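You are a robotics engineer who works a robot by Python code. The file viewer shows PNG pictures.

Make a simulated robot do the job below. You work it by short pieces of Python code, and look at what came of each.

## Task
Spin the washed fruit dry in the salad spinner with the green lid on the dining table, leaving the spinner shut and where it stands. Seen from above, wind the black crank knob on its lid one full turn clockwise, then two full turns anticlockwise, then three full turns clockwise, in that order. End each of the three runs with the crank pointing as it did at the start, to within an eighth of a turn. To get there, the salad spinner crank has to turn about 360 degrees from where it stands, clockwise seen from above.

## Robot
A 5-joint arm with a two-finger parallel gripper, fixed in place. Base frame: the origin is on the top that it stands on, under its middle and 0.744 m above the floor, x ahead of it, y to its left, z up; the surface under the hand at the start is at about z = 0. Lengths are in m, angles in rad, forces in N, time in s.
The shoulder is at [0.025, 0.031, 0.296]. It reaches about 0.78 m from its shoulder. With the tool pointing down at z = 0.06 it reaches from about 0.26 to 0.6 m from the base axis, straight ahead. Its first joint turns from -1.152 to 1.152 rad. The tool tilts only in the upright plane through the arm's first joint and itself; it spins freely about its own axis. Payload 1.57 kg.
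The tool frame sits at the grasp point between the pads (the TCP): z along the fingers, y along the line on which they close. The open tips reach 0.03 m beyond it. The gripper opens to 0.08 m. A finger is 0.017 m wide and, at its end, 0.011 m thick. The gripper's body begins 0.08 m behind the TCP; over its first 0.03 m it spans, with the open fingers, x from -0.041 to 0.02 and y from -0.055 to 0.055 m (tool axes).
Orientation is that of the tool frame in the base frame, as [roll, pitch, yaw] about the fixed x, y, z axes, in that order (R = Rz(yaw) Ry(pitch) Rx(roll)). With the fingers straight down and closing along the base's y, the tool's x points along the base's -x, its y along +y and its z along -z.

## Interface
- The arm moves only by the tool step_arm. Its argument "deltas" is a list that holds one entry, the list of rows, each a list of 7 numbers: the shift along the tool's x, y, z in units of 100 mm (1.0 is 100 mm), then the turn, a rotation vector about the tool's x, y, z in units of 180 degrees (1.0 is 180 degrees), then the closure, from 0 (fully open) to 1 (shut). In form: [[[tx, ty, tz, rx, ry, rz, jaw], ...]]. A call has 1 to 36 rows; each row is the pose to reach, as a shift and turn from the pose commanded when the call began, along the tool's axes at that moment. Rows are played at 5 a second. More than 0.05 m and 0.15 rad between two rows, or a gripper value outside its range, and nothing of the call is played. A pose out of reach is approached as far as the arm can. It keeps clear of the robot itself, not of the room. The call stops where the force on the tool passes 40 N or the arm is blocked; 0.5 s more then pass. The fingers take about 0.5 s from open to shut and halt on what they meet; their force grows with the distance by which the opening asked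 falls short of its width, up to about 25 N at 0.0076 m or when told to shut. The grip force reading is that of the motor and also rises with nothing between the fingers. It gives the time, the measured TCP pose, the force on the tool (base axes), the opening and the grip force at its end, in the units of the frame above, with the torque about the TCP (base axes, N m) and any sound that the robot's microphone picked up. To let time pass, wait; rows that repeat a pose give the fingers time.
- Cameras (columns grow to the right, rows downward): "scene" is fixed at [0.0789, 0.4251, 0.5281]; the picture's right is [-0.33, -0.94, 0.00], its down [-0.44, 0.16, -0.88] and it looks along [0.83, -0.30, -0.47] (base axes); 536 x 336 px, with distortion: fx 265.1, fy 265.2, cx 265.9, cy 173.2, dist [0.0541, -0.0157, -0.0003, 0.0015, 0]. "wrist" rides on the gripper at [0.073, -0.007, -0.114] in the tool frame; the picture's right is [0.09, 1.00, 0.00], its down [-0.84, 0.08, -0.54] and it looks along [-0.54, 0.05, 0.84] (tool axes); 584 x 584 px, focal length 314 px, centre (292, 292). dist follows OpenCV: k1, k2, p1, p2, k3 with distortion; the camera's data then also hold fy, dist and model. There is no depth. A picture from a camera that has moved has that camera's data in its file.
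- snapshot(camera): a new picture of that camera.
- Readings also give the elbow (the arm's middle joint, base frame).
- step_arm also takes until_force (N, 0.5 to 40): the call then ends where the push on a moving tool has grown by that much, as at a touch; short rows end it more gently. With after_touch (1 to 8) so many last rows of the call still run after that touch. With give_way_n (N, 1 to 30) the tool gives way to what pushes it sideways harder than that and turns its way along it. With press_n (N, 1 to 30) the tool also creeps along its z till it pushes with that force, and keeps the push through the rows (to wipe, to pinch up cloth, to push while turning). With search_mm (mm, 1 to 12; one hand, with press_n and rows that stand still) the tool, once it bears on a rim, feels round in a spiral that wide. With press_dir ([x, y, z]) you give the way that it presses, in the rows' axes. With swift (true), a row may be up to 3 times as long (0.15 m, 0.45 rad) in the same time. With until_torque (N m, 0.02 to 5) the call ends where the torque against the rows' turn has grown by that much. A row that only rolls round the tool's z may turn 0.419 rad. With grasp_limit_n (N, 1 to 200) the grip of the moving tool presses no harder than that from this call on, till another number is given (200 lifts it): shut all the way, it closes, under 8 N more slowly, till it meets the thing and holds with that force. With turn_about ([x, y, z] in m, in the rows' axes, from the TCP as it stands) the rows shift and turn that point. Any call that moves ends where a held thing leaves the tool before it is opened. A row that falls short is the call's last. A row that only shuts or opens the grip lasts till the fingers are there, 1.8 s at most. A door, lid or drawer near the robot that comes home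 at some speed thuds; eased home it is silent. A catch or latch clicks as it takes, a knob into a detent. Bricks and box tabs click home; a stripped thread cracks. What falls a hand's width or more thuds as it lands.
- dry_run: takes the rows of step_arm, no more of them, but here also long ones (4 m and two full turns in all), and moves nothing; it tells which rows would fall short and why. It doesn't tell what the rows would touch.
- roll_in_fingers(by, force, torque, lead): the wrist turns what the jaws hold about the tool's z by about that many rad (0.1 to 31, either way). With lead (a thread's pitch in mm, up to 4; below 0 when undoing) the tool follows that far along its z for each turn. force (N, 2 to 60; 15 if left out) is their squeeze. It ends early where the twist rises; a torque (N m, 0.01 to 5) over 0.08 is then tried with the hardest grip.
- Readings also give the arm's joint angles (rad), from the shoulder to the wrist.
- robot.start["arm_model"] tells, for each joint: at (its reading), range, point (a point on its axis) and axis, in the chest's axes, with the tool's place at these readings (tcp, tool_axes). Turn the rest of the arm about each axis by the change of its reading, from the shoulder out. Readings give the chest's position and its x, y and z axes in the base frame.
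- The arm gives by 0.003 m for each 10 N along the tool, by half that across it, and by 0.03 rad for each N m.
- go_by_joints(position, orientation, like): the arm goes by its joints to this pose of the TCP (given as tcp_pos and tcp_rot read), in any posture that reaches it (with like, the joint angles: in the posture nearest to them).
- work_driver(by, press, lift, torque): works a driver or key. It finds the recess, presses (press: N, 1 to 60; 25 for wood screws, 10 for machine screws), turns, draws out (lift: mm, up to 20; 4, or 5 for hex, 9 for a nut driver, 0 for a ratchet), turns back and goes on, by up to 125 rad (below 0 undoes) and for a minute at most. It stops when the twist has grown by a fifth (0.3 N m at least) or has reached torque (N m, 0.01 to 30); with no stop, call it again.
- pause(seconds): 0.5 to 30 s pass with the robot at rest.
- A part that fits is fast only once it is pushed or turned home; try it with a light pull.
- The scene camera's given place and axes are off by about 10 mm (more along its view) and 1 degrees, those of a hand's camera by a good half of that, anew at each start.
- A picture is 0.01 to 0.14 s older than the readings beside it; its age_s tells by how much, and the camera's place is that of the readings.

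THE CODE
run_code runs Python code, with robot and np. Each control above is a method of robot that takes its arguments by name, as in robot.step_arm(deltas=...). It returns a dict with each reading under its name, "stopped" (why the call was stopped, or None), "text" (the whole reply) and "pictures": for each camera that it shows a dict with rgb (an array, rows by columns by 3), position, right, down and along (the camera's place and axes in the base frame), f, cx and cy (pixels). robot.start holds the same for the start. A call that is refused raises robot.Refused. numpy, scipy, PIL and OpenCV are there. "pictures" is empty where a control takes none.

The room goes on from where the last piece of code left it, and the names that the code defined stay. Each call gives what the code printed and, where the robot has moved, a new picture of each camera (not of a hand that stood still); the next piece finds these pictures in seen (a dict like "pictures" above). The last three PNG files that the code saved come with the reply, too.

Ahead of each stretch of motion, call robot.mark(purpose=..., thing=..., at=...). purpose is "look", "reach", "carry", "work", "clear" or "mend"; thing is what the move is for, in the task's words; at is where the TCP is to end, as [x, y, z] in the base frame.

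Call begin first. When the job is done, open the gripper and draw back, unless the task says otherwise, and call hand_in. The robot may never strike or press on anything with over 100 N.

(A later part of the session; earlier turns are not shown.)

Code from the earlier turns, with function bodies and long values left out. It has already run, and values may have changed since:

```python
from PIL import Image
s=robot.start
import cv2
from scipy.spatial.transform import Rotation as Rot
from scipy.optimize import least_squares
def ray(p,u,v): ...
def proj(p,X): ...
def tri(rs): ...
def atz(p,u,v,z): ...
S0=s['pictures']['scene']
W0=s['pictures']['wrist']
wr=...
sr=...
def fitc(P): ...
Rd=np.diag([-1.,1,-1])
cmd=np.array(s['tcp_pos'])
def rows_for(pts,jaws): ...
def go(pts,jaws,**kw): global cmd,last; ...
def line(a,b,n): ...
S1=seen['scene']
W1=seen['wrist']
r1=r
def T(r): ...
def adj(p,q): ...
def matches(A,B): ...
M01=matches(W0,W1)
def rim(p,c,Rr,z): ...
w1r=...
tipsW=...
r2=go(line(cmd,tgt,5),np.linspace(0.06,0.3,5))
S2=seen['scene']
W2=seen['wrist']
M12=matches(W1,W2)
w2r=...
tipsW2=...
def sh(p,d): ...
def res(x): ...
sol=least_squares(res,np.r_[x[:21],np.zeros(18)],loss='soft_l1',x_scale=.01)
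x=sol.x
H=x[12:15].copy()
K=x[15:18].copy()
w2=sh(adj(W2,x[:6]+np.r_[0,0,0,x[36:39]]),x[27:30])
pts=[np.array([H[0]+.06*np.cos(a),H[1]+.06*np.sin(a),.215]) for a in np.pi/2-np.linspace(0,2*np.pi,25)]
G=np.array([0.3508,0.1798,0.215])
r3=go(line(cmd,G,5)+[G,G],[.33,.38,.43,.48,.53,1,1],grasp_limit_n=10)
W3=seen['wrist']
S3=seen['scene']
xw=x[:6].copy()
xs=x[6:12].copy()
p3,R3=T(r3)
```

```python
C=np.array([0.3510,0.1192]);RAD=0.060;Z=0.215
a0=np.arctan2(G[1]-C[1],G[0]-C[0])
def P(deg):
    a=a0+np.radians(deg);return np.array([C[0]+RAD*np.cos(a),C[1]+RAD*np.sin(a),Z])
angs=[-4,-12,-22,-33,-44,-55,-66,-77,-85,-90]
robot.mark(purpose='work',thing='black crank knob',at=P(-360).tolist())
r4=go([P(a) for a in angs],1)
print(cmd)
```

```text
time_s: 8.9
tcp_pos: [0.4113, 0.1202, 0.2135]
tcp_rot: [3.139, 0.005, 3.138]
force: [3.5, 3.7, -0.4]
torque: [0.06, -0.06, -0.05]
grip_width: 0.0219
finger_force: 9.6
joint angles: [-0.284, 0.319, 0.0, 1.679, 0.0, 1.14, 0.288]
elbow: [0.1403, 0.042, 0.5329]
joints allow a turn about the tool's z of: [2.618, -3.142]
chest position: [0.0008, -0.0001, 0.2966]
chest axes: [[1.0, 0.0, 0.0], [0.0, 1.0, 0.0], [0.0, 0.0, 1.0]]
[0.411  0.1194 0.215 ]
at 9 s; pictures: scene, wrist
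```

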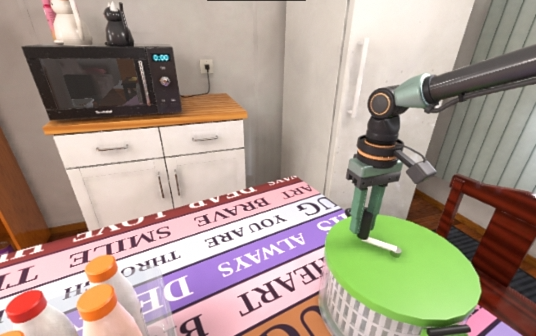

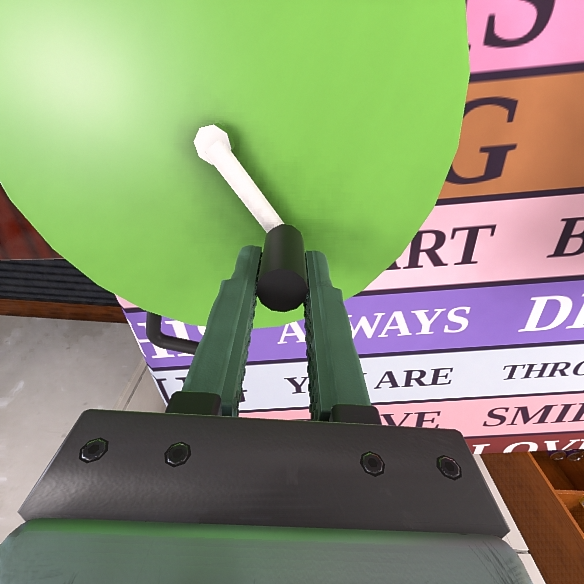

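```python
W4=seen['wrist'];S4=seen['scene']
Image.fromarray(W4['rgb']).crop((140,100,400,380)).resize((1300,1400),Image.BICUBIC).save('a.png')
a=Image.fromarray(np.vstack([S3['rgb'][180:,270:],S4['rgb'][180:,270:]]));a.resize((a.width*5,a.height*5),Image.BICUBIC).save('b.png')
def gam(im): return (255*(im/255.)**.45).astype(np.uint8)
a=Image.fromarray(gam(np.hstack([W3['rgb'][215:335,235:335],W4['rgb'][215:335,235:335]])));a.resize((a.width*7,a.height*7),Image.BICUBIC).save('c.png')
w4=adj(W4,xw)
print(atz(w4,211,144,H[2]),atz(w4,282,292,K[2]))
```

```text
[0.3609 0.0809 0.1658] [0.4073 0.1203 0.2216]
at 9 s; pictures: a.png, b.png, c.png
```

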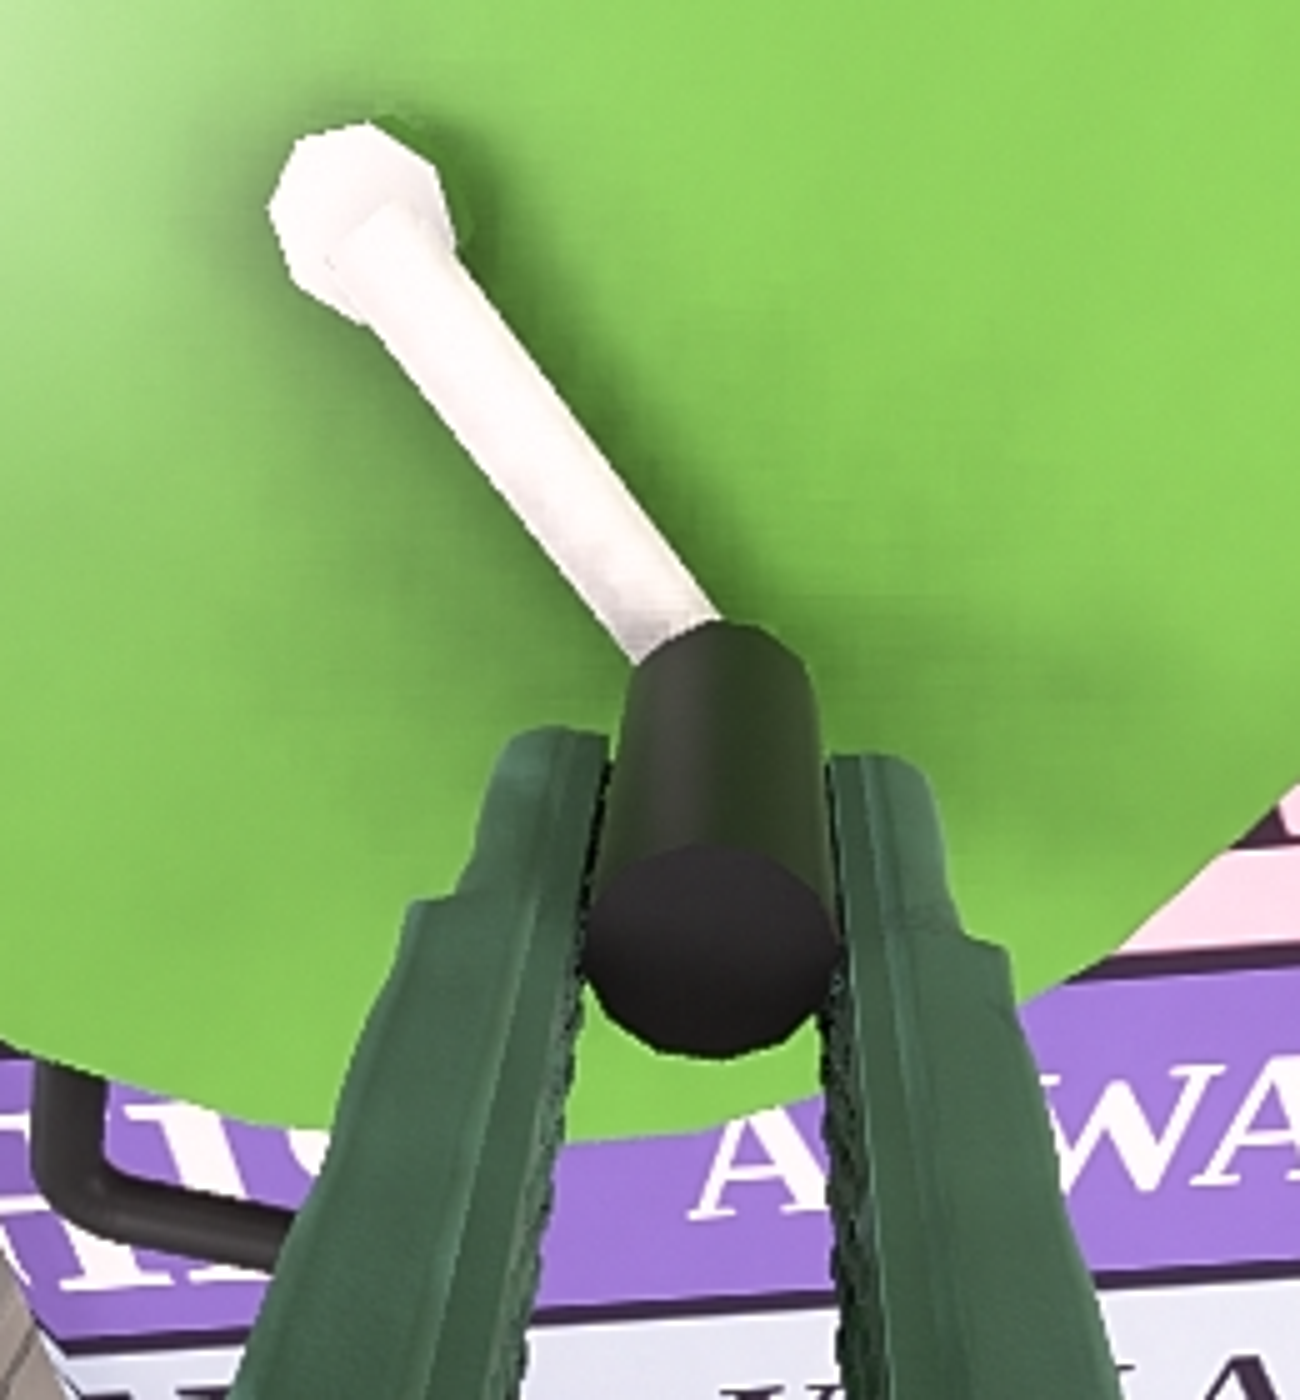

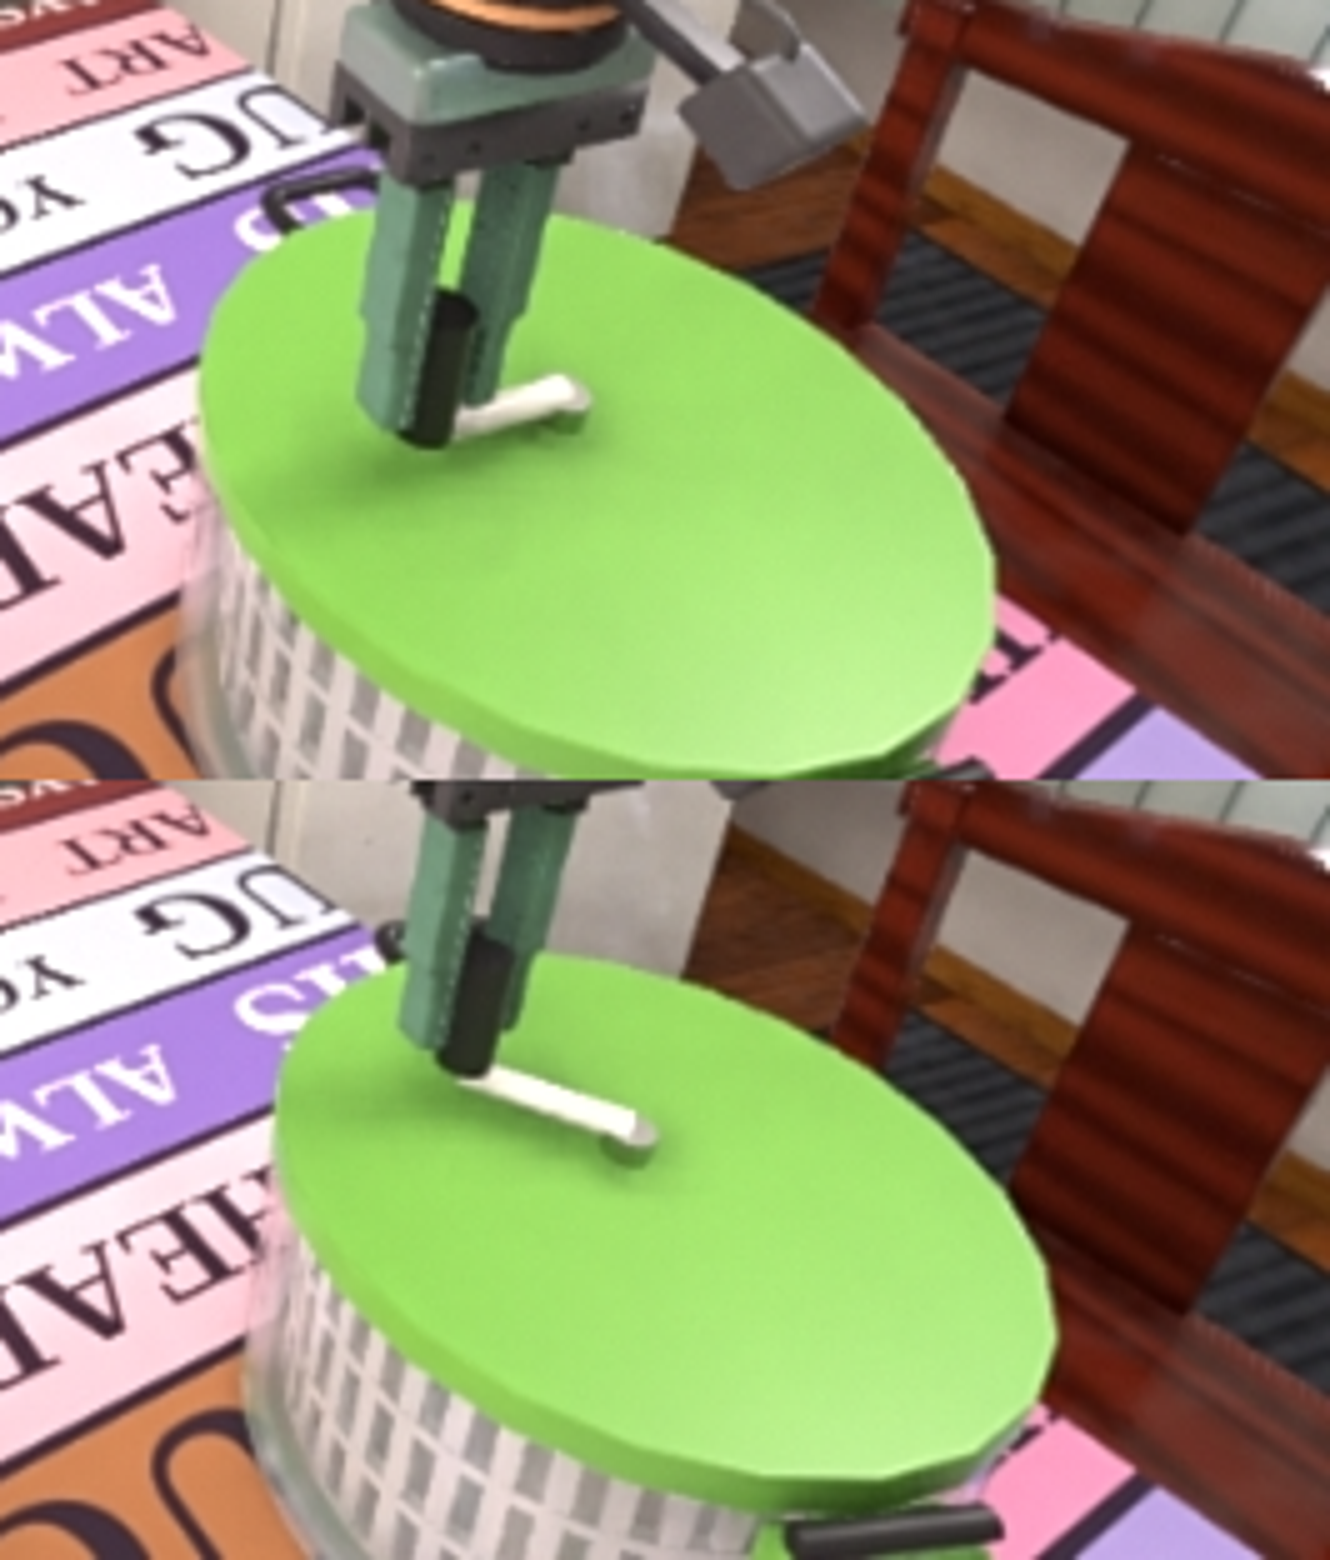

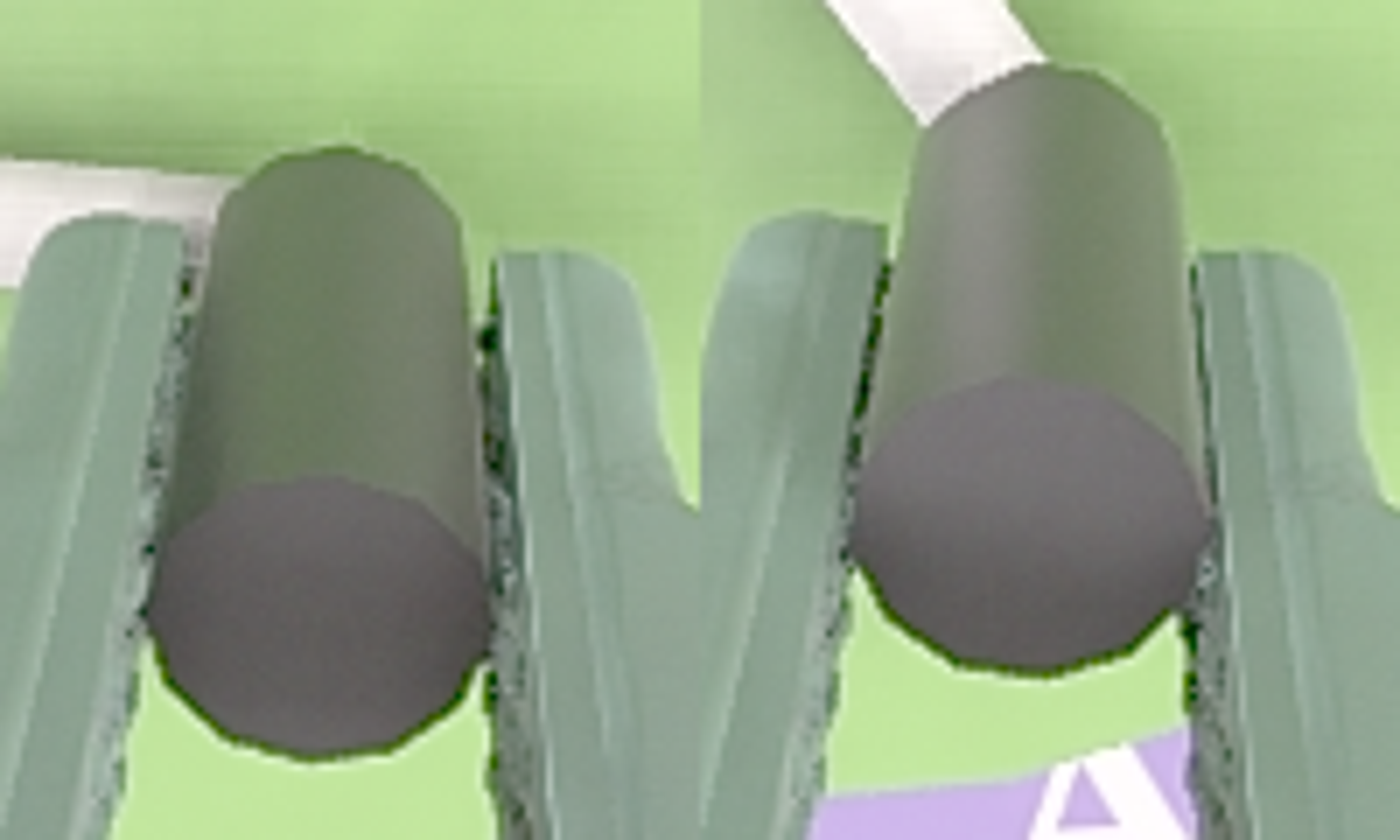

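```python
w1=adj(W1,xw);w2=adj(W2,xw);w3=adj(W3,xw);sc=adj(S0,xs);w0=adj(W0,xw)
H4=atz(w4,140+362/5-.5,100+223/5-.5,H[2]);K4=atz(w4,140+710/5-.5,100+952/5-.5,K[2])
print(H4,K4,np.linalg.norm((K4-H4)[:2]),np.degrees(np.arctan2(*(K4-H4)[1::-1])))
print('scene hub',atz(sc,270+633/5-.5,180+(1130-780)/5-.5,H[2]))
# hinge bar
a=tri([ray(w0,75.5,137),ray(w1,160,11)]);b=tri([ray(w0,140,143),ray(w1,248,20)]);print(a,b)
hz=(a[0][2]+b[0][2])/2
m=(a[0]+b[0])/2;print('hinge dir start',np.degrees(np.arctan2(*(m-H)[1::-1])))
a4=atz(sc,270+790/5,180+(1537-780)/5,hz);b4=atz(sc,270+1000/5,180+(1520-780)/5,hz);m4=(a4+b4)/2
print(a4,b4,'hinge dir now',np.degrees(np.arctan2(*(m4-H4)[1::-1])))
print('edge',atz(w4,120,305,0),atz(w4,165,400,0),atz(w2,85,295,0),atz(w2,122,400,0),atz(sc,470,300,0),atz(sc,530,335,0))
r=robot.pause(seconds=1.0);print(r['text'])
```

```text
[0.3609 0.0813 0.1658] [0.4063 0.1201 0.2216] 0.059653469439943735 40.47408536120446
scene hub [0.3609 0.0818 0.1658]
(array([0.2173, 0.0862, 0.1379]), [np.float64(0.00023844340081674098), np.float64(0.0002384434008167672)]) (array([0.2168, 0.1483, 0.1366]), [np.float64(0.00043160975192878975), np.float64(0.00043160975192875034)])
hinge dir start -178.9676007916154
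[0.2388 0.1326 0.1372] [0.2241 0.0718 0.1372] hinge dir now 170.8511294419229
edge [ 0.5884 -0.0831  0.    ] [ 0.7741 -0.0493  0.    ] [ 0.5412 -0.0926  0.    ] [ 0.7679 -0.0843  0.    ] [ 0.3191 -0.117   0.    ] [ 0.2294 -0.15    0.    ]
time_s: 10.1
tcp_pos: [0.4114, 0.12, 0.2135]
tcp_rot: [3.139, 0.003, 3.138]
force: [4.6, 4.1, 1.5]
mean force: [4.2, 3.86, 0.37]
torque: [0.02, -0.04, -0.05]
grip_width: 0.022
finger_force: 9.4
joint angles: [-0.283, 0.319, 0.0, 1.677, 0.0, 1.14, 0.286]
elbow: [0.1403, 0.042, 0.5329]
chest position: [0.0008, -0.0001, 0.2966]
chest axes: [[1.0, 0.0, 0.0], [0.0, 1.0, 0.0], [0.0, 0.0, 1.0]]
at 10 s; pictures: scene, wrist
```

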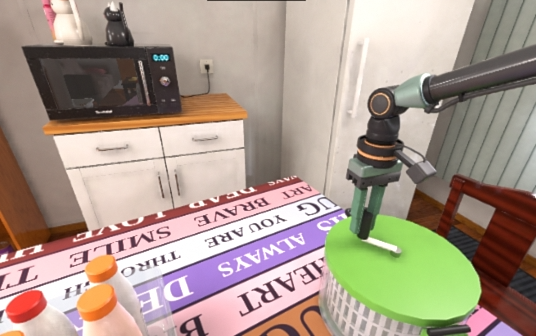

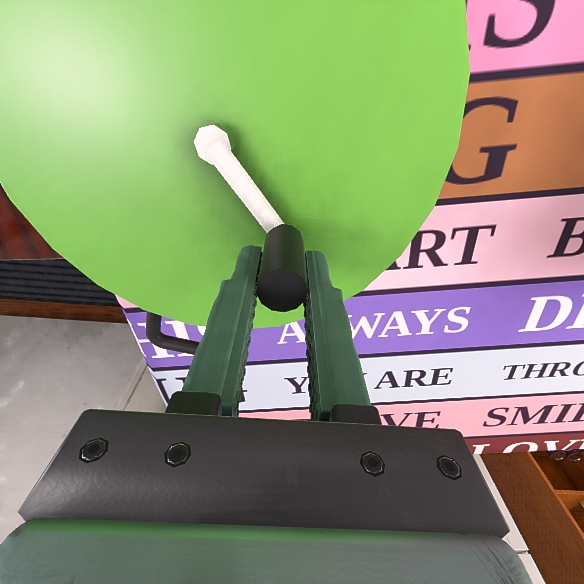

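```python
psi=0.0
def Rz(a): return Rot.from_rotvec([0,0,a]).as_matrix()
def rows2(pts,yaws,jaws):
    R=Rz(psi)@Rd
    return [[*map(float,R.T@(np.array(p)-cmd)/0.1),0,0,float(-(y-psi)/np.pi),float(j)] for p,y,j in zip(pts,yaws,jaws)]
def go2(pts,yaws,jaws,quiet=False,**kw):
    global cmd,last,psi
    n=len(pts)
    if np.isscalar(jaws): jaws=[jaws]*n
    if np.isscalar(yaws): yaws=[yaws]*n
    r=robot.step_arm(deltas=[rows2(pts,yaws,jaws)],**kw)
    if r['stopped'] is None: cmd=np.array(pts[-1]);psi=yaws[-1]
    else:
        cmd=np.array(r['tcp_pos']);j=r['joint angles'];psi=-(j[0]+j[6])
    last=r
    print('\n'.join(l for l in r['text'].split('\n') if not l.startswith(('chest','elbow'))));print('stopped',r['stopped']);return r
Kc=np.array([K4[0],K4[1],Z]);off=cmd+[.0006,.0006,0]-Kc
ys=[.05,.10,.15,.20,.20,.20,.20]
pts=[Kc+Rz(y)@off for y in ys]
robot.mark(purpose='mend',thing='black crank knob',at=pts[-1].tolist())
r5=go2(pts,ys,1,until_torque=0.12)
```

```text
time_s: 11.9
tcp_pos: [0.4132, 0.1221, 0.2149]
tcp_rot: [-3.141, 0.003, -2.947]
force: [1.4, 3.6, 0.6]
mean force: [1.87, 4.03, -0.14]
torque: [0.0, -0.02, -0.14]
grip_width: 0.022
finger_force: 9.7
joint angles: [-0.288, 0.323, 0.0, 1.676, 0.0, 1.14, 0.094]
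joints allow a turn about the tool's z of: [2.793, -2.967]
stopped None
at 12 s; pictures: scene, wrist
```

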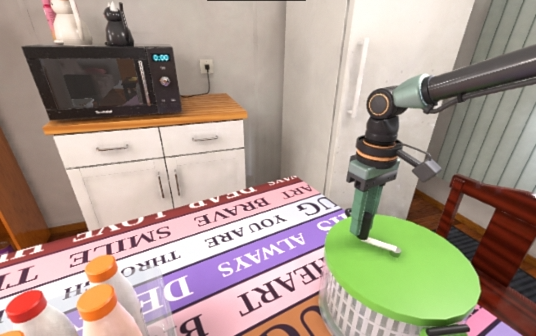

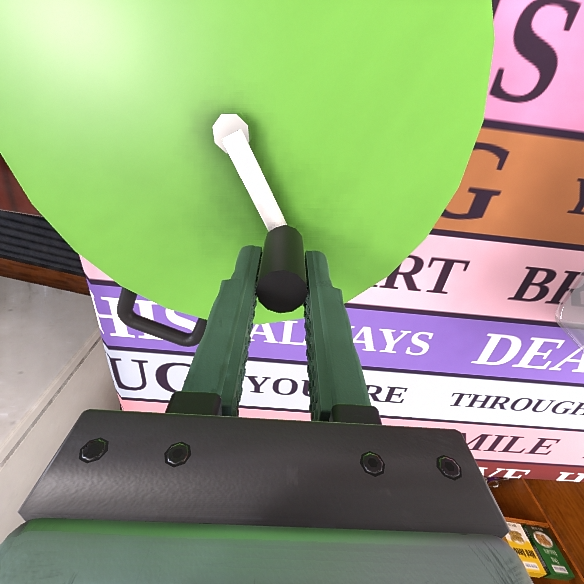

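```python
W5=seen['wrist'];S5=seen['scene'];w5=adj(W5,xw)
def top(p,c,z,half=.02,n=600):
    g=np.linspace(-half,half,n);X,Y=np.meshgrid(g,-g)
    uv=proj(p,np.stack([X.ravel()+c[0],Y.ravel()+c[1],np.full(n*n,z)],1)).reshape(n,n,2).astype(np.float32)
    return cv2.remap(p['rgb'],uv[...,0],uv[...,1],cv2.INTER_CUBIC)
Image.fromarray(gam(np.vstack([np.hstack([top(w2,K,K[2]),top(w3,K,K[2])]),np.hstack([top(w4,K4,K[2]),top(w5,K4,K[2])])]))).save('a.png')
Image.fromarray(np.hstack([top(w1,H,.147,.19,700),top(w5,H,.147,.19,700)])).save('b.png')
print(atz(w5,230,131,H[2]),atz(w5,281.5,291,K[2]))
```

```text
[0.3591 0.0817 0.1658] [0.4043 0.121  0.2216]
at 12 s; pictures: a.png, b.png
```

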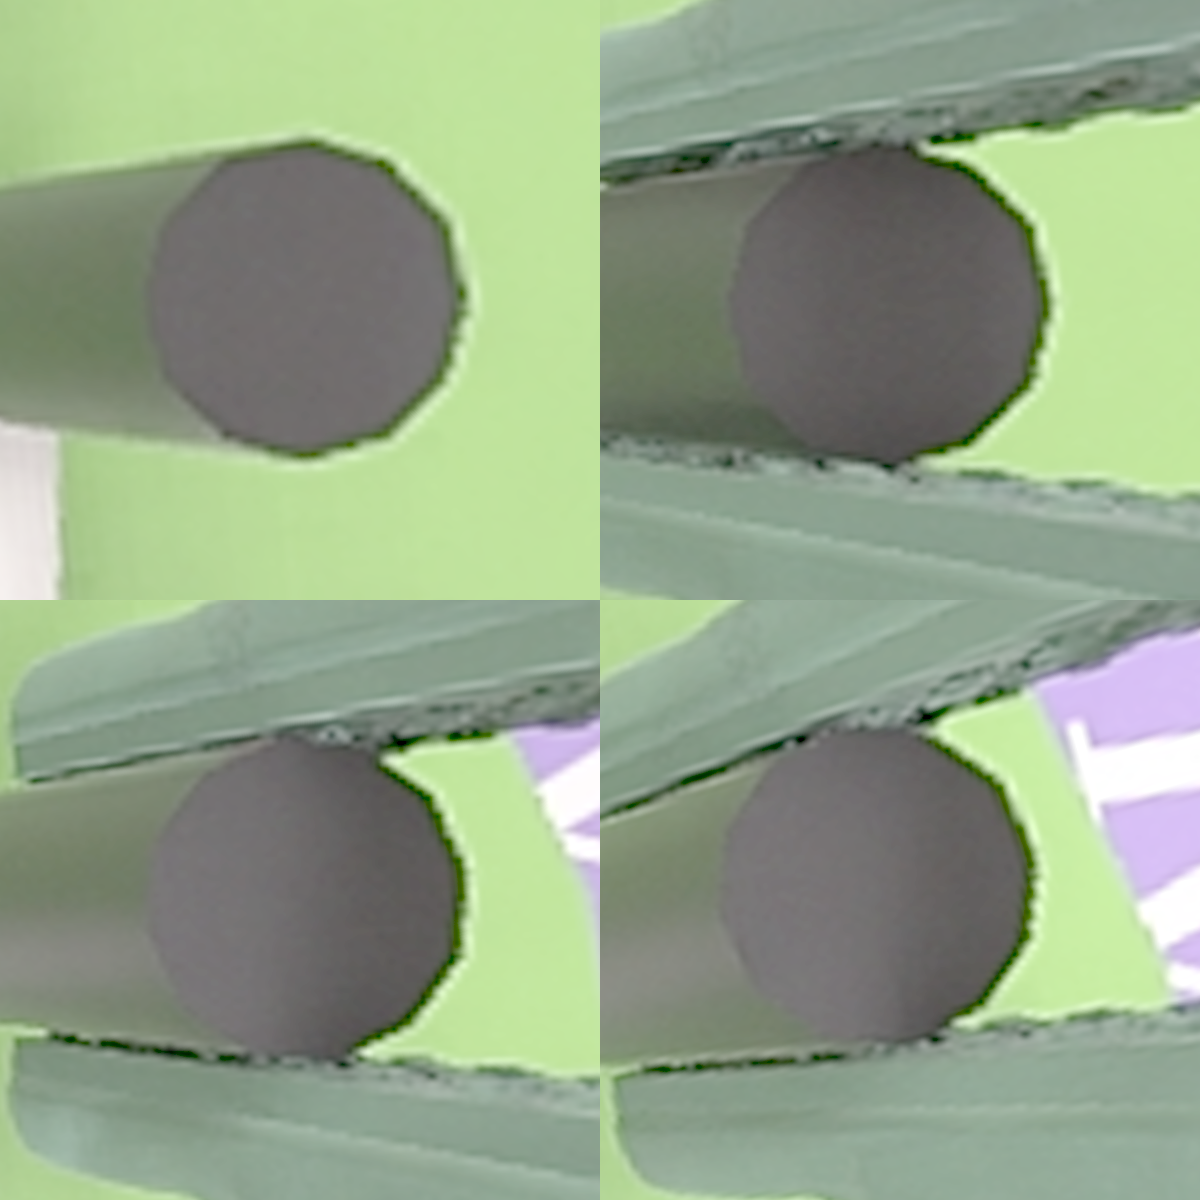

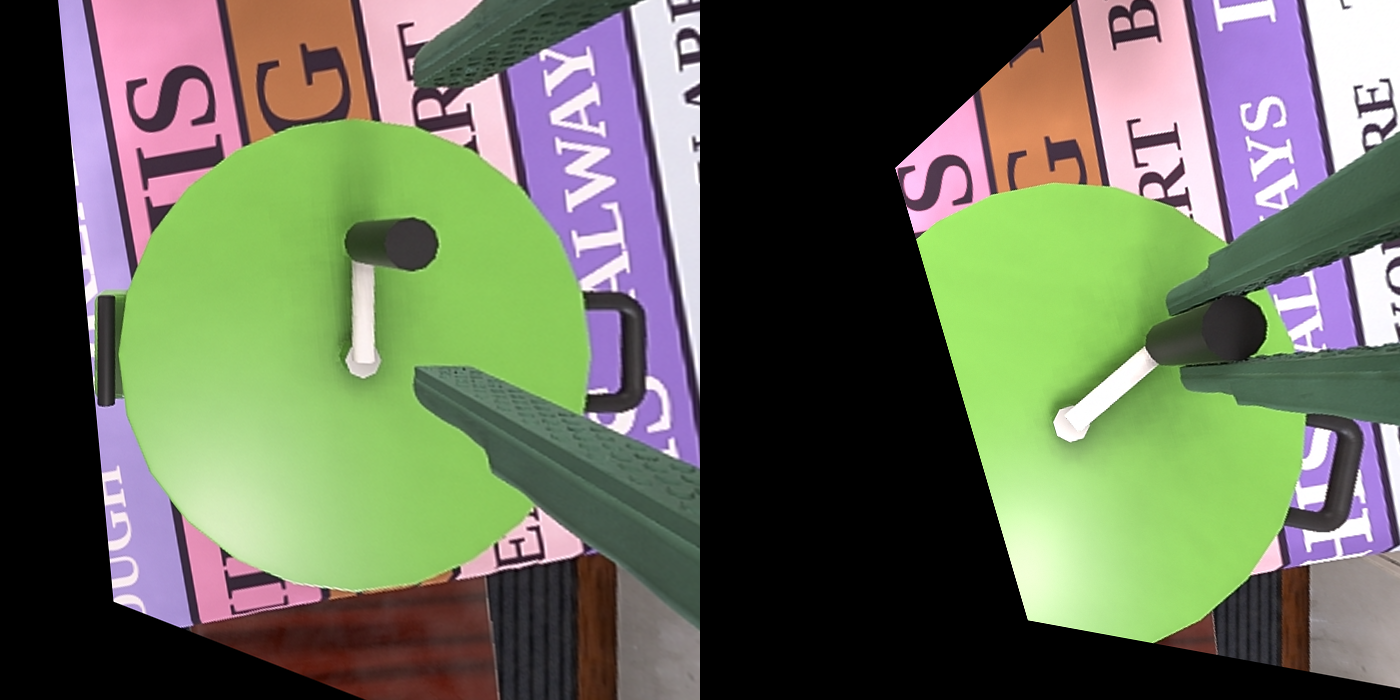

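```python
from scipy.optimize import minimize
def sim(b,c,rho,F=5.7,tp=.12):
    t=np.linspace(0,2,61);A=np.interp(t,np.arange(11)*.2,[0]+angs)
    kp=np.array([P(a)[:2] for a in A]);kp[:,0]-=np.interp(t,[0,1.0,2],[0,.005,.005])
    th=a0;ph=0;dt=t[1];ring=np.array([[-np.sin(a),np.cos(a)] for a in np.linspace(0,2*np.pi,13)[:-1]])*rho
    q=np.zeros(2)
    for i in range(60):
        v=(kp[i+1]-kp[i])/dt;tt=np.array([-np.sin(th),np.cos(th)])
        def D(q):
            vh=v-.06*q[0]*tt
            return F*np.sqrt(((vh+q[1]*ring)**2).sum(1)+1e-8).mean()+tp*np.sqrt(q[0]**2+1e-6)+c*np.sqrt((q[0]-q[1])**2+1e-6)+.5*b*(q[0]-q[1])**2
        q=minimize(D,q,method='Nelder-Mead',options=dict(xatol=1e-3,fatol=1e-6,initial_simplex=[q,q+[.1,0],q+[0,.1]])).x
        th+=q[0]*dt;ph+=q[1]*dt
    return np.degrees([th,ph]).round(1)
for rho in (.07,.1):
    for b,c in [(0,0),(.1,0),(.2,0),(.3,0),(.4,0),(0,.05),(0,.1),(0,.15),(0,.2)]: print(rho,b,c,sim(b,c,rho))
```

```text
0.07 0 0 [9.5 0. ]
0.07 0.1 0 [15.7 -4.9]
0.07 0.2 0 [ 25.5 -10.7]
0.07 0.3 0 [ 34.8 -15.2]
0.07 0.4 0 [ 41.5 -17.9]
0.07 0 0.05 [13.3 -3.2]
0.07 0 0.1 [ 23.3 -10. ]
0.07 0 0.15 [ 52.3 -22.8]
0.07 0 0.2 [ 65.6 -24.5]
0.1 0 0 [9.5 0. ]
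0.1 0.1 0 [15.7 -2.5]
0.1 0.2 0 [26.2 -5.9]
0.1 0.3 0 [37.1 -8.8]
0.1 0.4 0 [ 45.6 -10.7]
0.1 0 0.05 [13.2 -1.6]
0.1 0 0.1 [21.4 -4.6]
0.1 0 0.15 [ 48.  -12.4]
0.1 0 0.2 [ 75.7 -14.4]
at 12 s; pictures: none, as the robot has not moved
```

```python
def roll_profile(y0,y1,step=.40):
    d=abs(y1-y0);n=int(np.ceil(d/step))+1
    w=np.ones(n);w[0]=w[-1]=.5
    return list(y0+(y1-y0)*np.cumsum(w)/w.sum())
Kc=np.array([.4055,.1205,Z])
ys=[psi,psi+.12]+roll_profile(psi+.12,np.pi)
pts=[cmd.copy()]+[Kc]*(len(ys)-1)
print(robot.dry_run(deltas=[rows2(pts,ys,[.55]*len(ys))])['text'])
robot.mark(purpose='mend',thing='black crank knob',at=Kc.tolist())
r6=go2(pts,ys,.55)
```

```text
every row is in reach
time_s: 15.2
tcp_pos: [0.4066, 0.1225, 0.2147]
tcp_rot: [3.142, 0.0, 0.002]
force: [-0.1, 1.2, -0.9]
torque: [0.02, -0.03, 0.0]
grip_width: 0.0359
finger_force: 0.0
joint angles: [-0.291, 0.302, 0.0, 1.703, 0.0, 1.138, -2.854]
joints allow a turn about the tool's z of: [5.76, 0.0]
stopped None
at 15 s; pictures: scene, wrist
```

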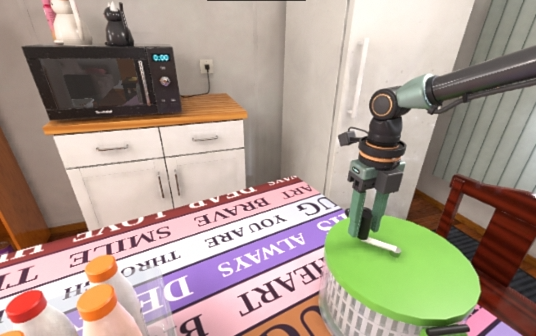

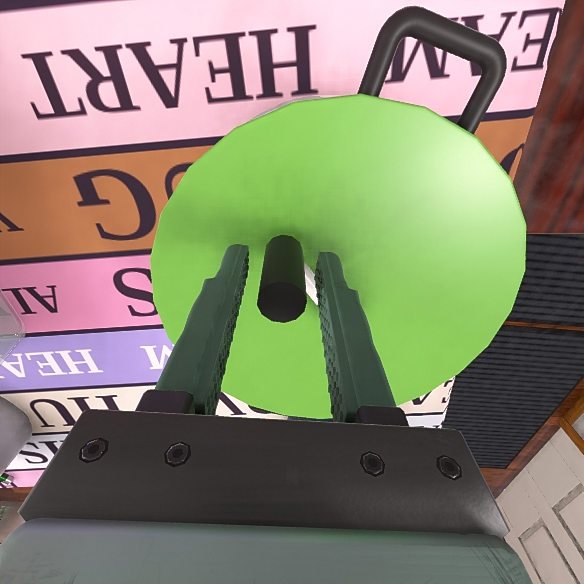

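```python
from scipy.ndimage import map_coordinates
am=s['arm_model']
def fk(q):
    p=np.array(am['tcp']);R=np.array(am['tool_axes']).T
    for i in reversed(range(7)):
        ax=np.array(am['axis'][i])
        if not ax.any(): continue
        Q=Rot.from_rotvec(ax/np.linalg.norm(ax)*(q[i]-am['at'][i])).as_matrix();o=np.array(am['point'][i])
        p=o+Q@(p-o);R=Q@R
    return p+[0,0,.2966]
camoff=np.mean([T(r)[1].T@(W['position']-T(r)[0]) for r,W in [(s,W0),(r1,W1),(r2,W2),(r3,W3),(r4,W4),(r5,W5),(r6,seen['wrist'])]],0)
def tcp_est(r,W): return np.array([r['tcp_pos'],fk(r['joint angles']),W['position']-T(r)[1]@camoff])
def lidfit(p,c,z=.1538,Rl=.1253,span=.015):
    im=p['rgb'].astype(float);g=(im[...,1]-im[...,2])/(im[...,1]+20)
    ok=(im[...,1]>140)&(im[...,1]>im[...,0]+12)&(im[...,1]>im[...,2]+35)
    ok=cv2.GaussianBlur(ok.astype(np.float32),(0,0),.7)
    pts=[];rr=np.linspace(Rl-span,Rl+span,121)
    for a in np.radians(np.arange(0,360,2)):
        d=np.array([np.cos(a),np.sin(a)]);X=np.c_[c[:2]+rr[:,None]*d,np.full(len(rr),z)]
        uv=proj(p,X);v=map_coordinates(ok,[uv[:,1],uv[:,0]],order=1,cval=np.nan)
        if not v[0]>.9: continue
        i=np.argmax(~(v>.5))
        if i>0 and i<115 and not np.isnan(v[i:i+5]).any(): pts.append(X[i,:2])
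    pts=np.array(pts)
    r=least_squares(lambda q:np.r_[np.linalg.norm(pts-q[:2],axis=1)-q[2]],[*c[:2],Rl],loss='cauchy',f_scale=.001)
    return r.x,int((abs(r.fun)<.002).sum())
W6=seen['wrist'];S6=seen['scene'];w6=adj(W6,xw)
for r,W,S,c in [(r1,W1,S1,H),(r2,W2,S2,H),(r3,W3,S3,H),(r4,W4,S4,H4),(r5,W5,S5,H4),(r6,W6,S6,H4)]:
    print(tcp_est(r,W).ravel(),'\n   ',lidfit(adj(W,xw),c),lidfit(adj(S,xs),c))
Image.fromarray(gam(top(w6,Kc,K[2],.02,800))).save('a.png')
```

```text
[0.3327 0.1866 0.3105 0.3333 0.1864 0.3119 0.3337 0.1856 0.3114] 
    (array([0.3514, 0.1185, 0.1246]), 166) (array([0.3518, 0.1216, 0.1262]), 111)
[0.3479 0.1802 0.2574 0.3476 0.181  0.2571 0.3482 0.1809 0.2571] 
    (array([0.3514, 0.1195, 0.1246]), 135) (array([0.3517, 0.1217, 0.1262]), 106)
[0.3502 0.1793 0.215  0.3504 0.1802 0.2146 0.349  0.1792 0.215 ] 
    (array([0.3501, 0.1179, 0.1259]), 85) (array([0.3513, 0.1218, 0.1259]), 109)
[0.4113 0.1202 0.2135 0.4121 0.1203 0.2151 0.4126 0.1198 0.215 ] 
    (array([0.3611, 0.0811, 0.1252]), 77) (array([0.3611, 0.0838, 0.126 ]), 109)
[0.4132 0.1221 0.2149 0.4122 0.1221 0.2144 0.4105 0.1217 0.214 ] 
    (array([0.3602, 0.0818, 0.1244]), 77) (array([0.3615, 0.084 , 0.1259]), 112)
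[0.4066 0.1225 0.2147 0.4056 0.1215 0.2148 0.4047 0.1228 0.2136] 
    (array([0.3595, 0.0837, 0.1238]), 149) (array([0.3614, 0.0841, 0.1258]), 110)
at 15 s; pictures: a.png
```

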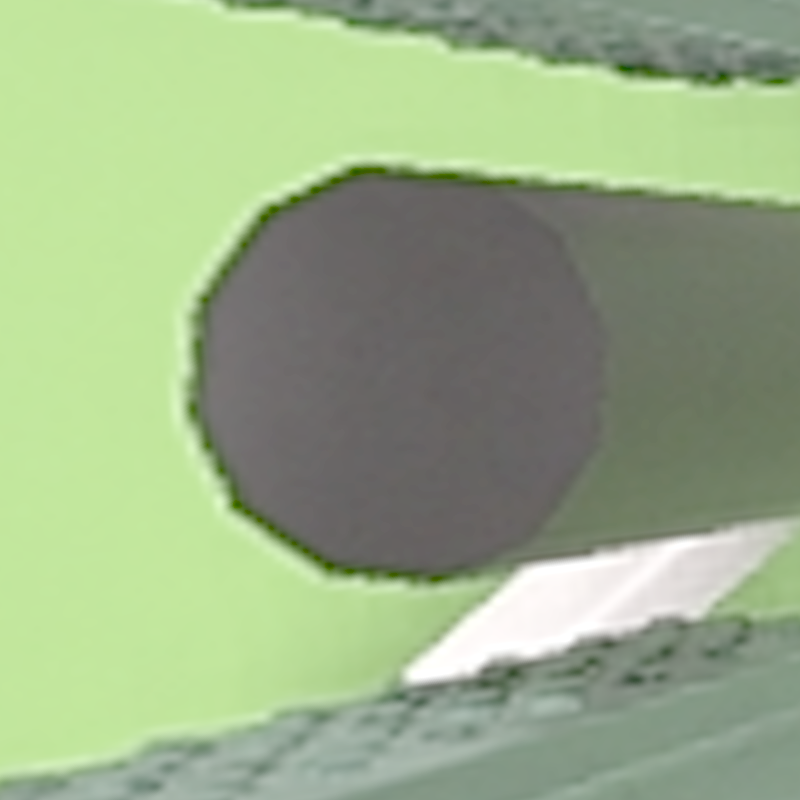

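```python
cmd=np.array([.4056,.1220,.215])
Kc=np.array([.4060,.1210,Z]);C=np.array([.3604,.0820])
def prof(total,step,ramp_in=True,ramp_out=True):
    a=[.35,.7] if ramp_in else [];b=[.7,.35] if ramp_out else []
    n=max(0,int(np.ceil(abs(total)/step-sum(a)-sum(b))))
    w=np.array(a+[1]*n+b);return total*np.cumsum(w)/w.sum()
def arc(p0,y0,C,degs):
    c=np.r_[C,p0[2]]
    return [c+Rz(np.radians(d))@(p0-c) for d in degs],[y0+np.radians(d) for d in degs]
pts,ys=arc(Kc,psi,C,prof(-100,6.5))
robot.mark(purpose='work',thing='black crank knob',at=arc(Kc,psi,C,[-316])[0][0].tolist())
go2([Kc,Kc],psi,[.7,1],grasp_limit_n=200)
r7=go2(pts,ys,1)
```

```text
time_s: 16.0
tcp_pos: [0.4061, 0.1211, 0.2141]
tcp_rot: [3.141, 0.0, -0.002]
force: [1.5, 3.3, 0.3]
torque: [-0.16, -0.08, -0.08]
grip_width: 0.0215
finger_force: 25.3
joint angles: [-0.288, 0.302, 0.0, 1.702, 0.0, 1.136, -2.854]
joints allow a turn about the tool's z of: [5.76, 0.0]
stopped None
time_s: 20.1
tcp_pos: [0.3909, 0.0301, 0.2142]
tcp_rot: [3.141, 0.0, -1.744]
force: [-0.5, 1.3, -0.1]
torque: [-0.09, -0.05, 0.03]
grip_width: 0.0215
finger_force: 25.2
joint angles: [-0.075, 0.187, 0.0, 1.854, 0.0, 1.101, -1.321]
joints allow a turn about the tool's z of: [4.189, -1.571]
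stopped None
at 20 s; pictures: scene, wrist
```

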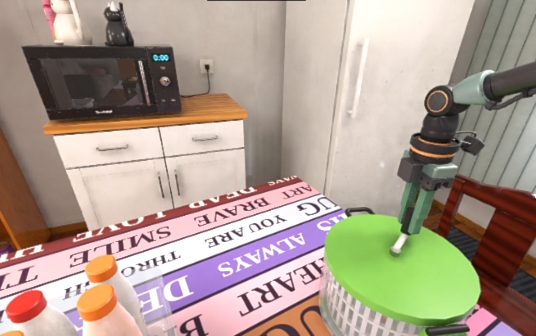

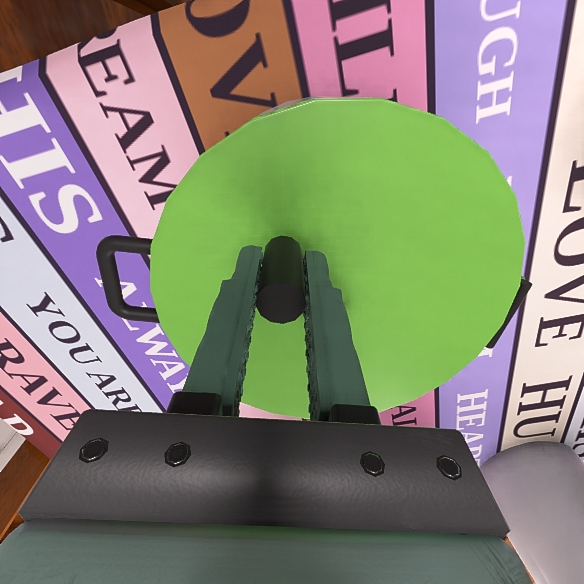

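```python
def check(save=True):
    W=seen['wrist'];S=seen['scene'];w=adj(W,xw);sc=adj(S,xs)
    e=tcp_est(last,W);print('cmd',cmd,np.degrees(psi).round(1),'tcp',e.mean(0))
    w=sh(w,e.mean(0)-e[2])
    a=lidfit(sc,np.r_[C,0]);print('lid by scene',a[0][:2]-[.0004,.002],a[1],' by wrist',lidfit(w,np.r_[C,0]))
    Image.fromarray(np.vstack([np.hstack([top(w,C,.147,.19,600),top(sc,C+[.0004,.002],.139,.19,600)]),np.hstack([gam(top(w,e.mean(0),K[2],.03,600)),top(sc,C+[.0004,.002],.168,.09,600)])])).save('a.png')
    return w,sc
w,sc=check()
```

```text
cmd [0.3909 0.0303 0.215 ] 80.0 tcp [0.3908 0.0299 0.2143]
lid by scene [0.3617 0.0821] 112  by wrist (array([0.3619, 0.0823, 0.1241]), 149)
at 20 s; pictures: a.png
```

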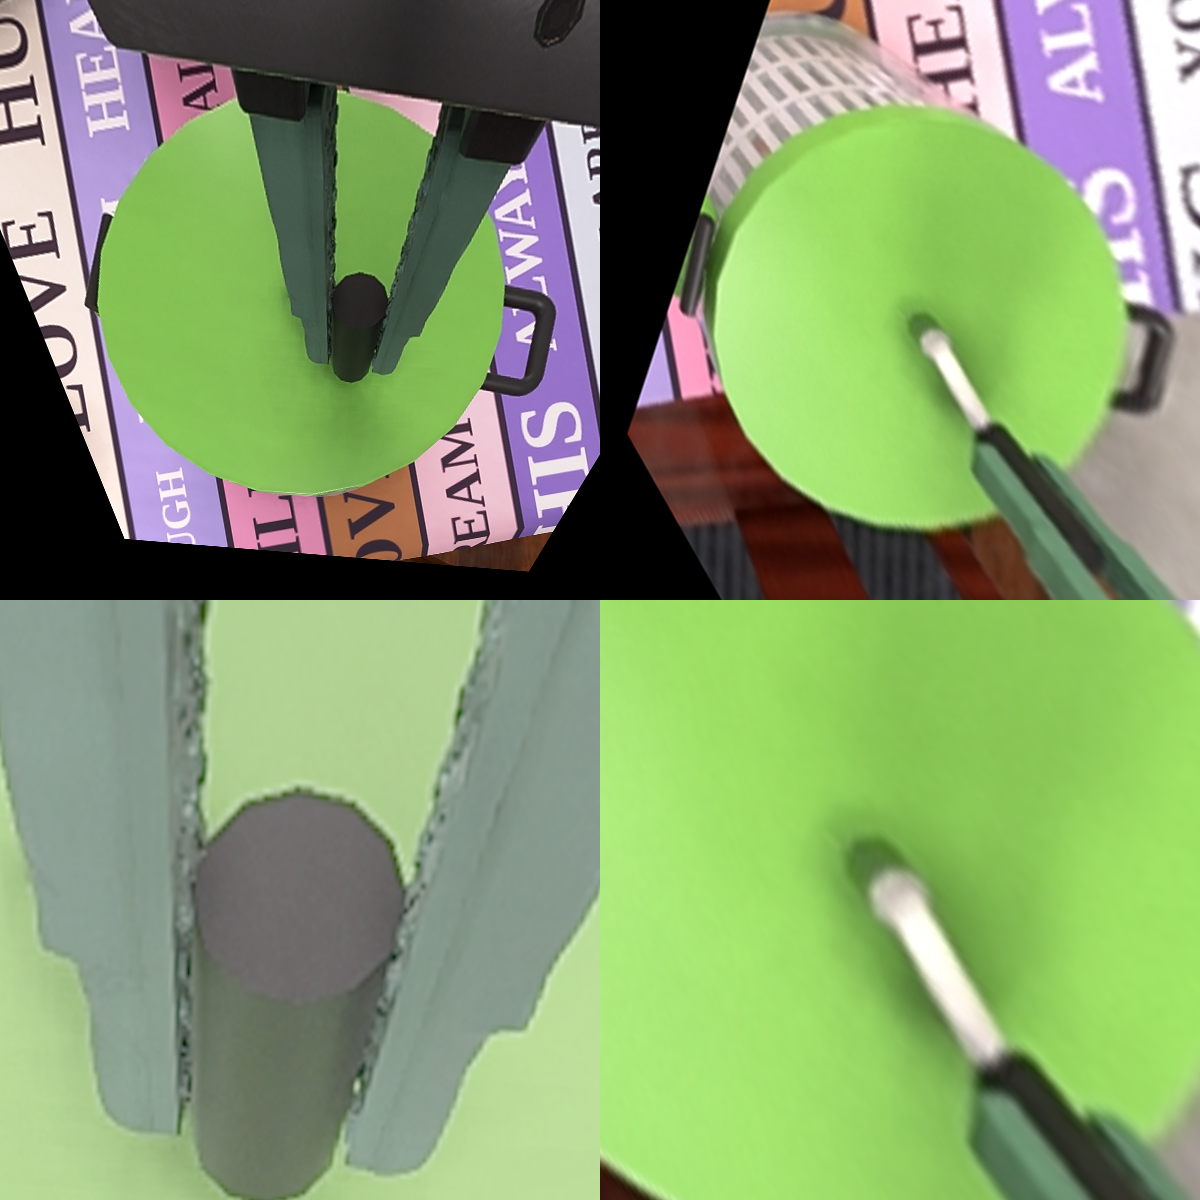

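```python
theta=40.5-100
pts,ys=arc(cmd,psi,C,prof(-276-theta,6.6));print(len(pts))
robot.mark(purpose='work',thing='black crank knob',at=pts[-1].tolist())
r8=go2(pts,ys,1)
if r8['stopped'] is None: theta=-276
```

```text
35
time_s: 27.4
tcp_pos: [0.3673, 0.1408, 0.215]
tcp_rot: [-3.141, 0.006, 0.754]
force: [-1.4, 3.7, 0.5]
torque: [-0.22, 0.15, -0.08]
grip_width: 0.0215
finger_force: 25.2
joint angles: [-0.368, 0.197, 0.0, 1.841, 0.0, 1.11, 2.754]
joints allow a turn about the tool's z of: [0.175, -5.76]
stopped None
at 28 s; pictures: scene, wrist
```

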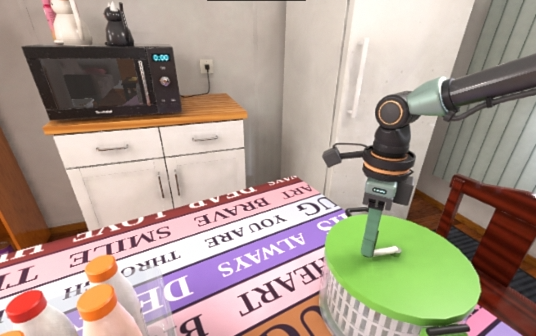

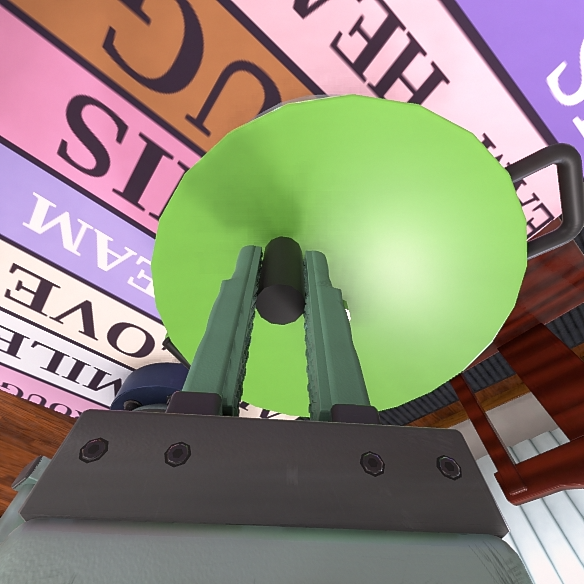

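```python
w,sc=check()
```

```text
cmd [0.3666 0.1417 0.215 ] -136.5 tcp [0.3661 0.1411 0.2149]
lid by scene [0.3615 0.0813] 111  by wrist (array([0.3582, 0.081 , 0.1248]), 147)
at 28 s; pictures: a.png
```

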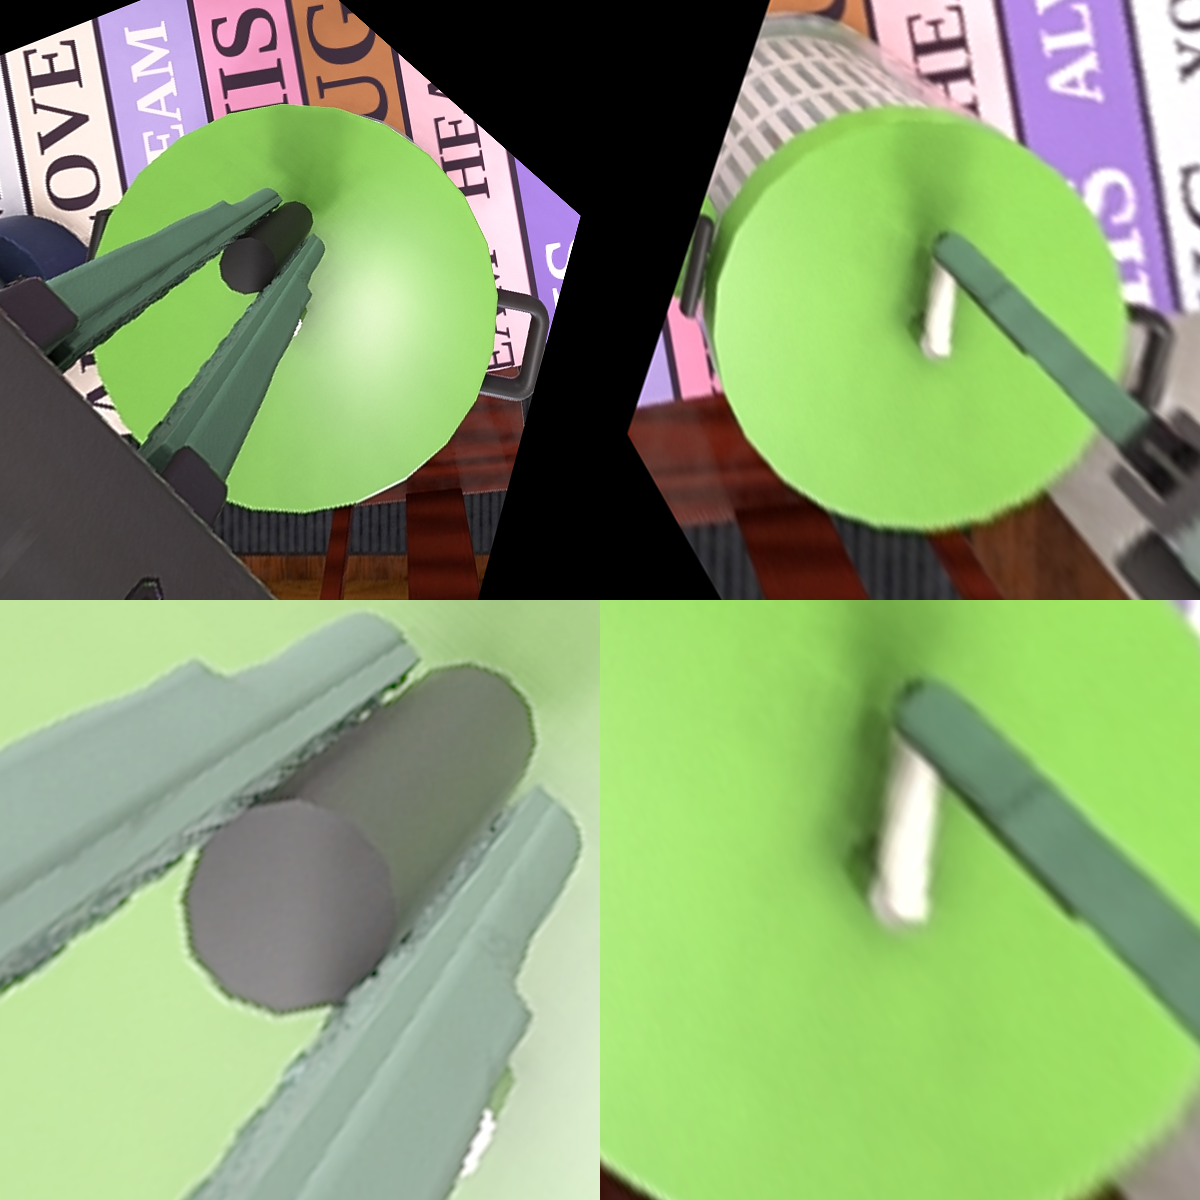

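```python
C0=np.array([.3510,.1197])
d=prof(40,6.8);pts,ys=arc(cmd,psi,C,d)
pts=[p+np.r_[C0-C,0]*k/40 for p,k in zip(pts,d)]
robot.mark(purpose='mend',thing='salad spinner',at=pts[-1].tolist())
r9=go2(pts,ys,1)
if r9['stopped'] is None: theta+=40;C=C0.copy()
```

```text
time_s: 29.6
tcp_pos: [0.3175, 0.167, 0.2157]
tcp_rot: [3.141, 0.0, 1.444]
force: [-1.3, -7.3, 4.8]
torque: [-0.26, -0.16, -0.2]
grip_width: 0.0215
finger_force: 24.6
joint angles: [-0.482, 0.061, 0.0, 1.997, 0.0, 1.082, 2.18]
joints allow a turn about the tool's z of: [0.698, -5.061]
stopped None
at 30 s; pictures: scene, wrist
```

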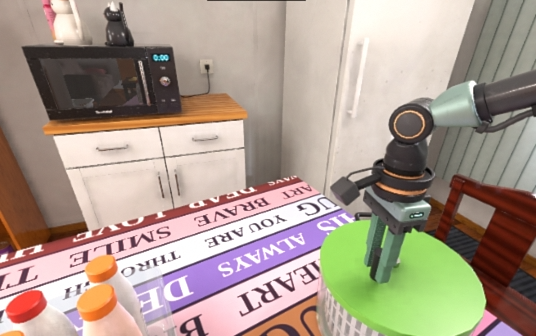

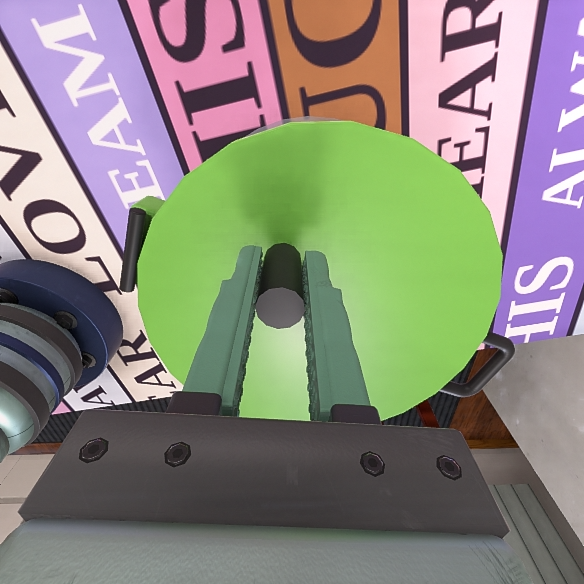

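```python
w,sc=check()
```

```text
cmd [0.3174 0.1694 0.215 ] -96.5 tcp [0.3169 0.1664 0.2158]
lid by scene [0.3291 0.0958] 47  by wrist (array([0.3393, 0.1025, 0.1272]), 64)
at 30 s; pictures: a.png
```

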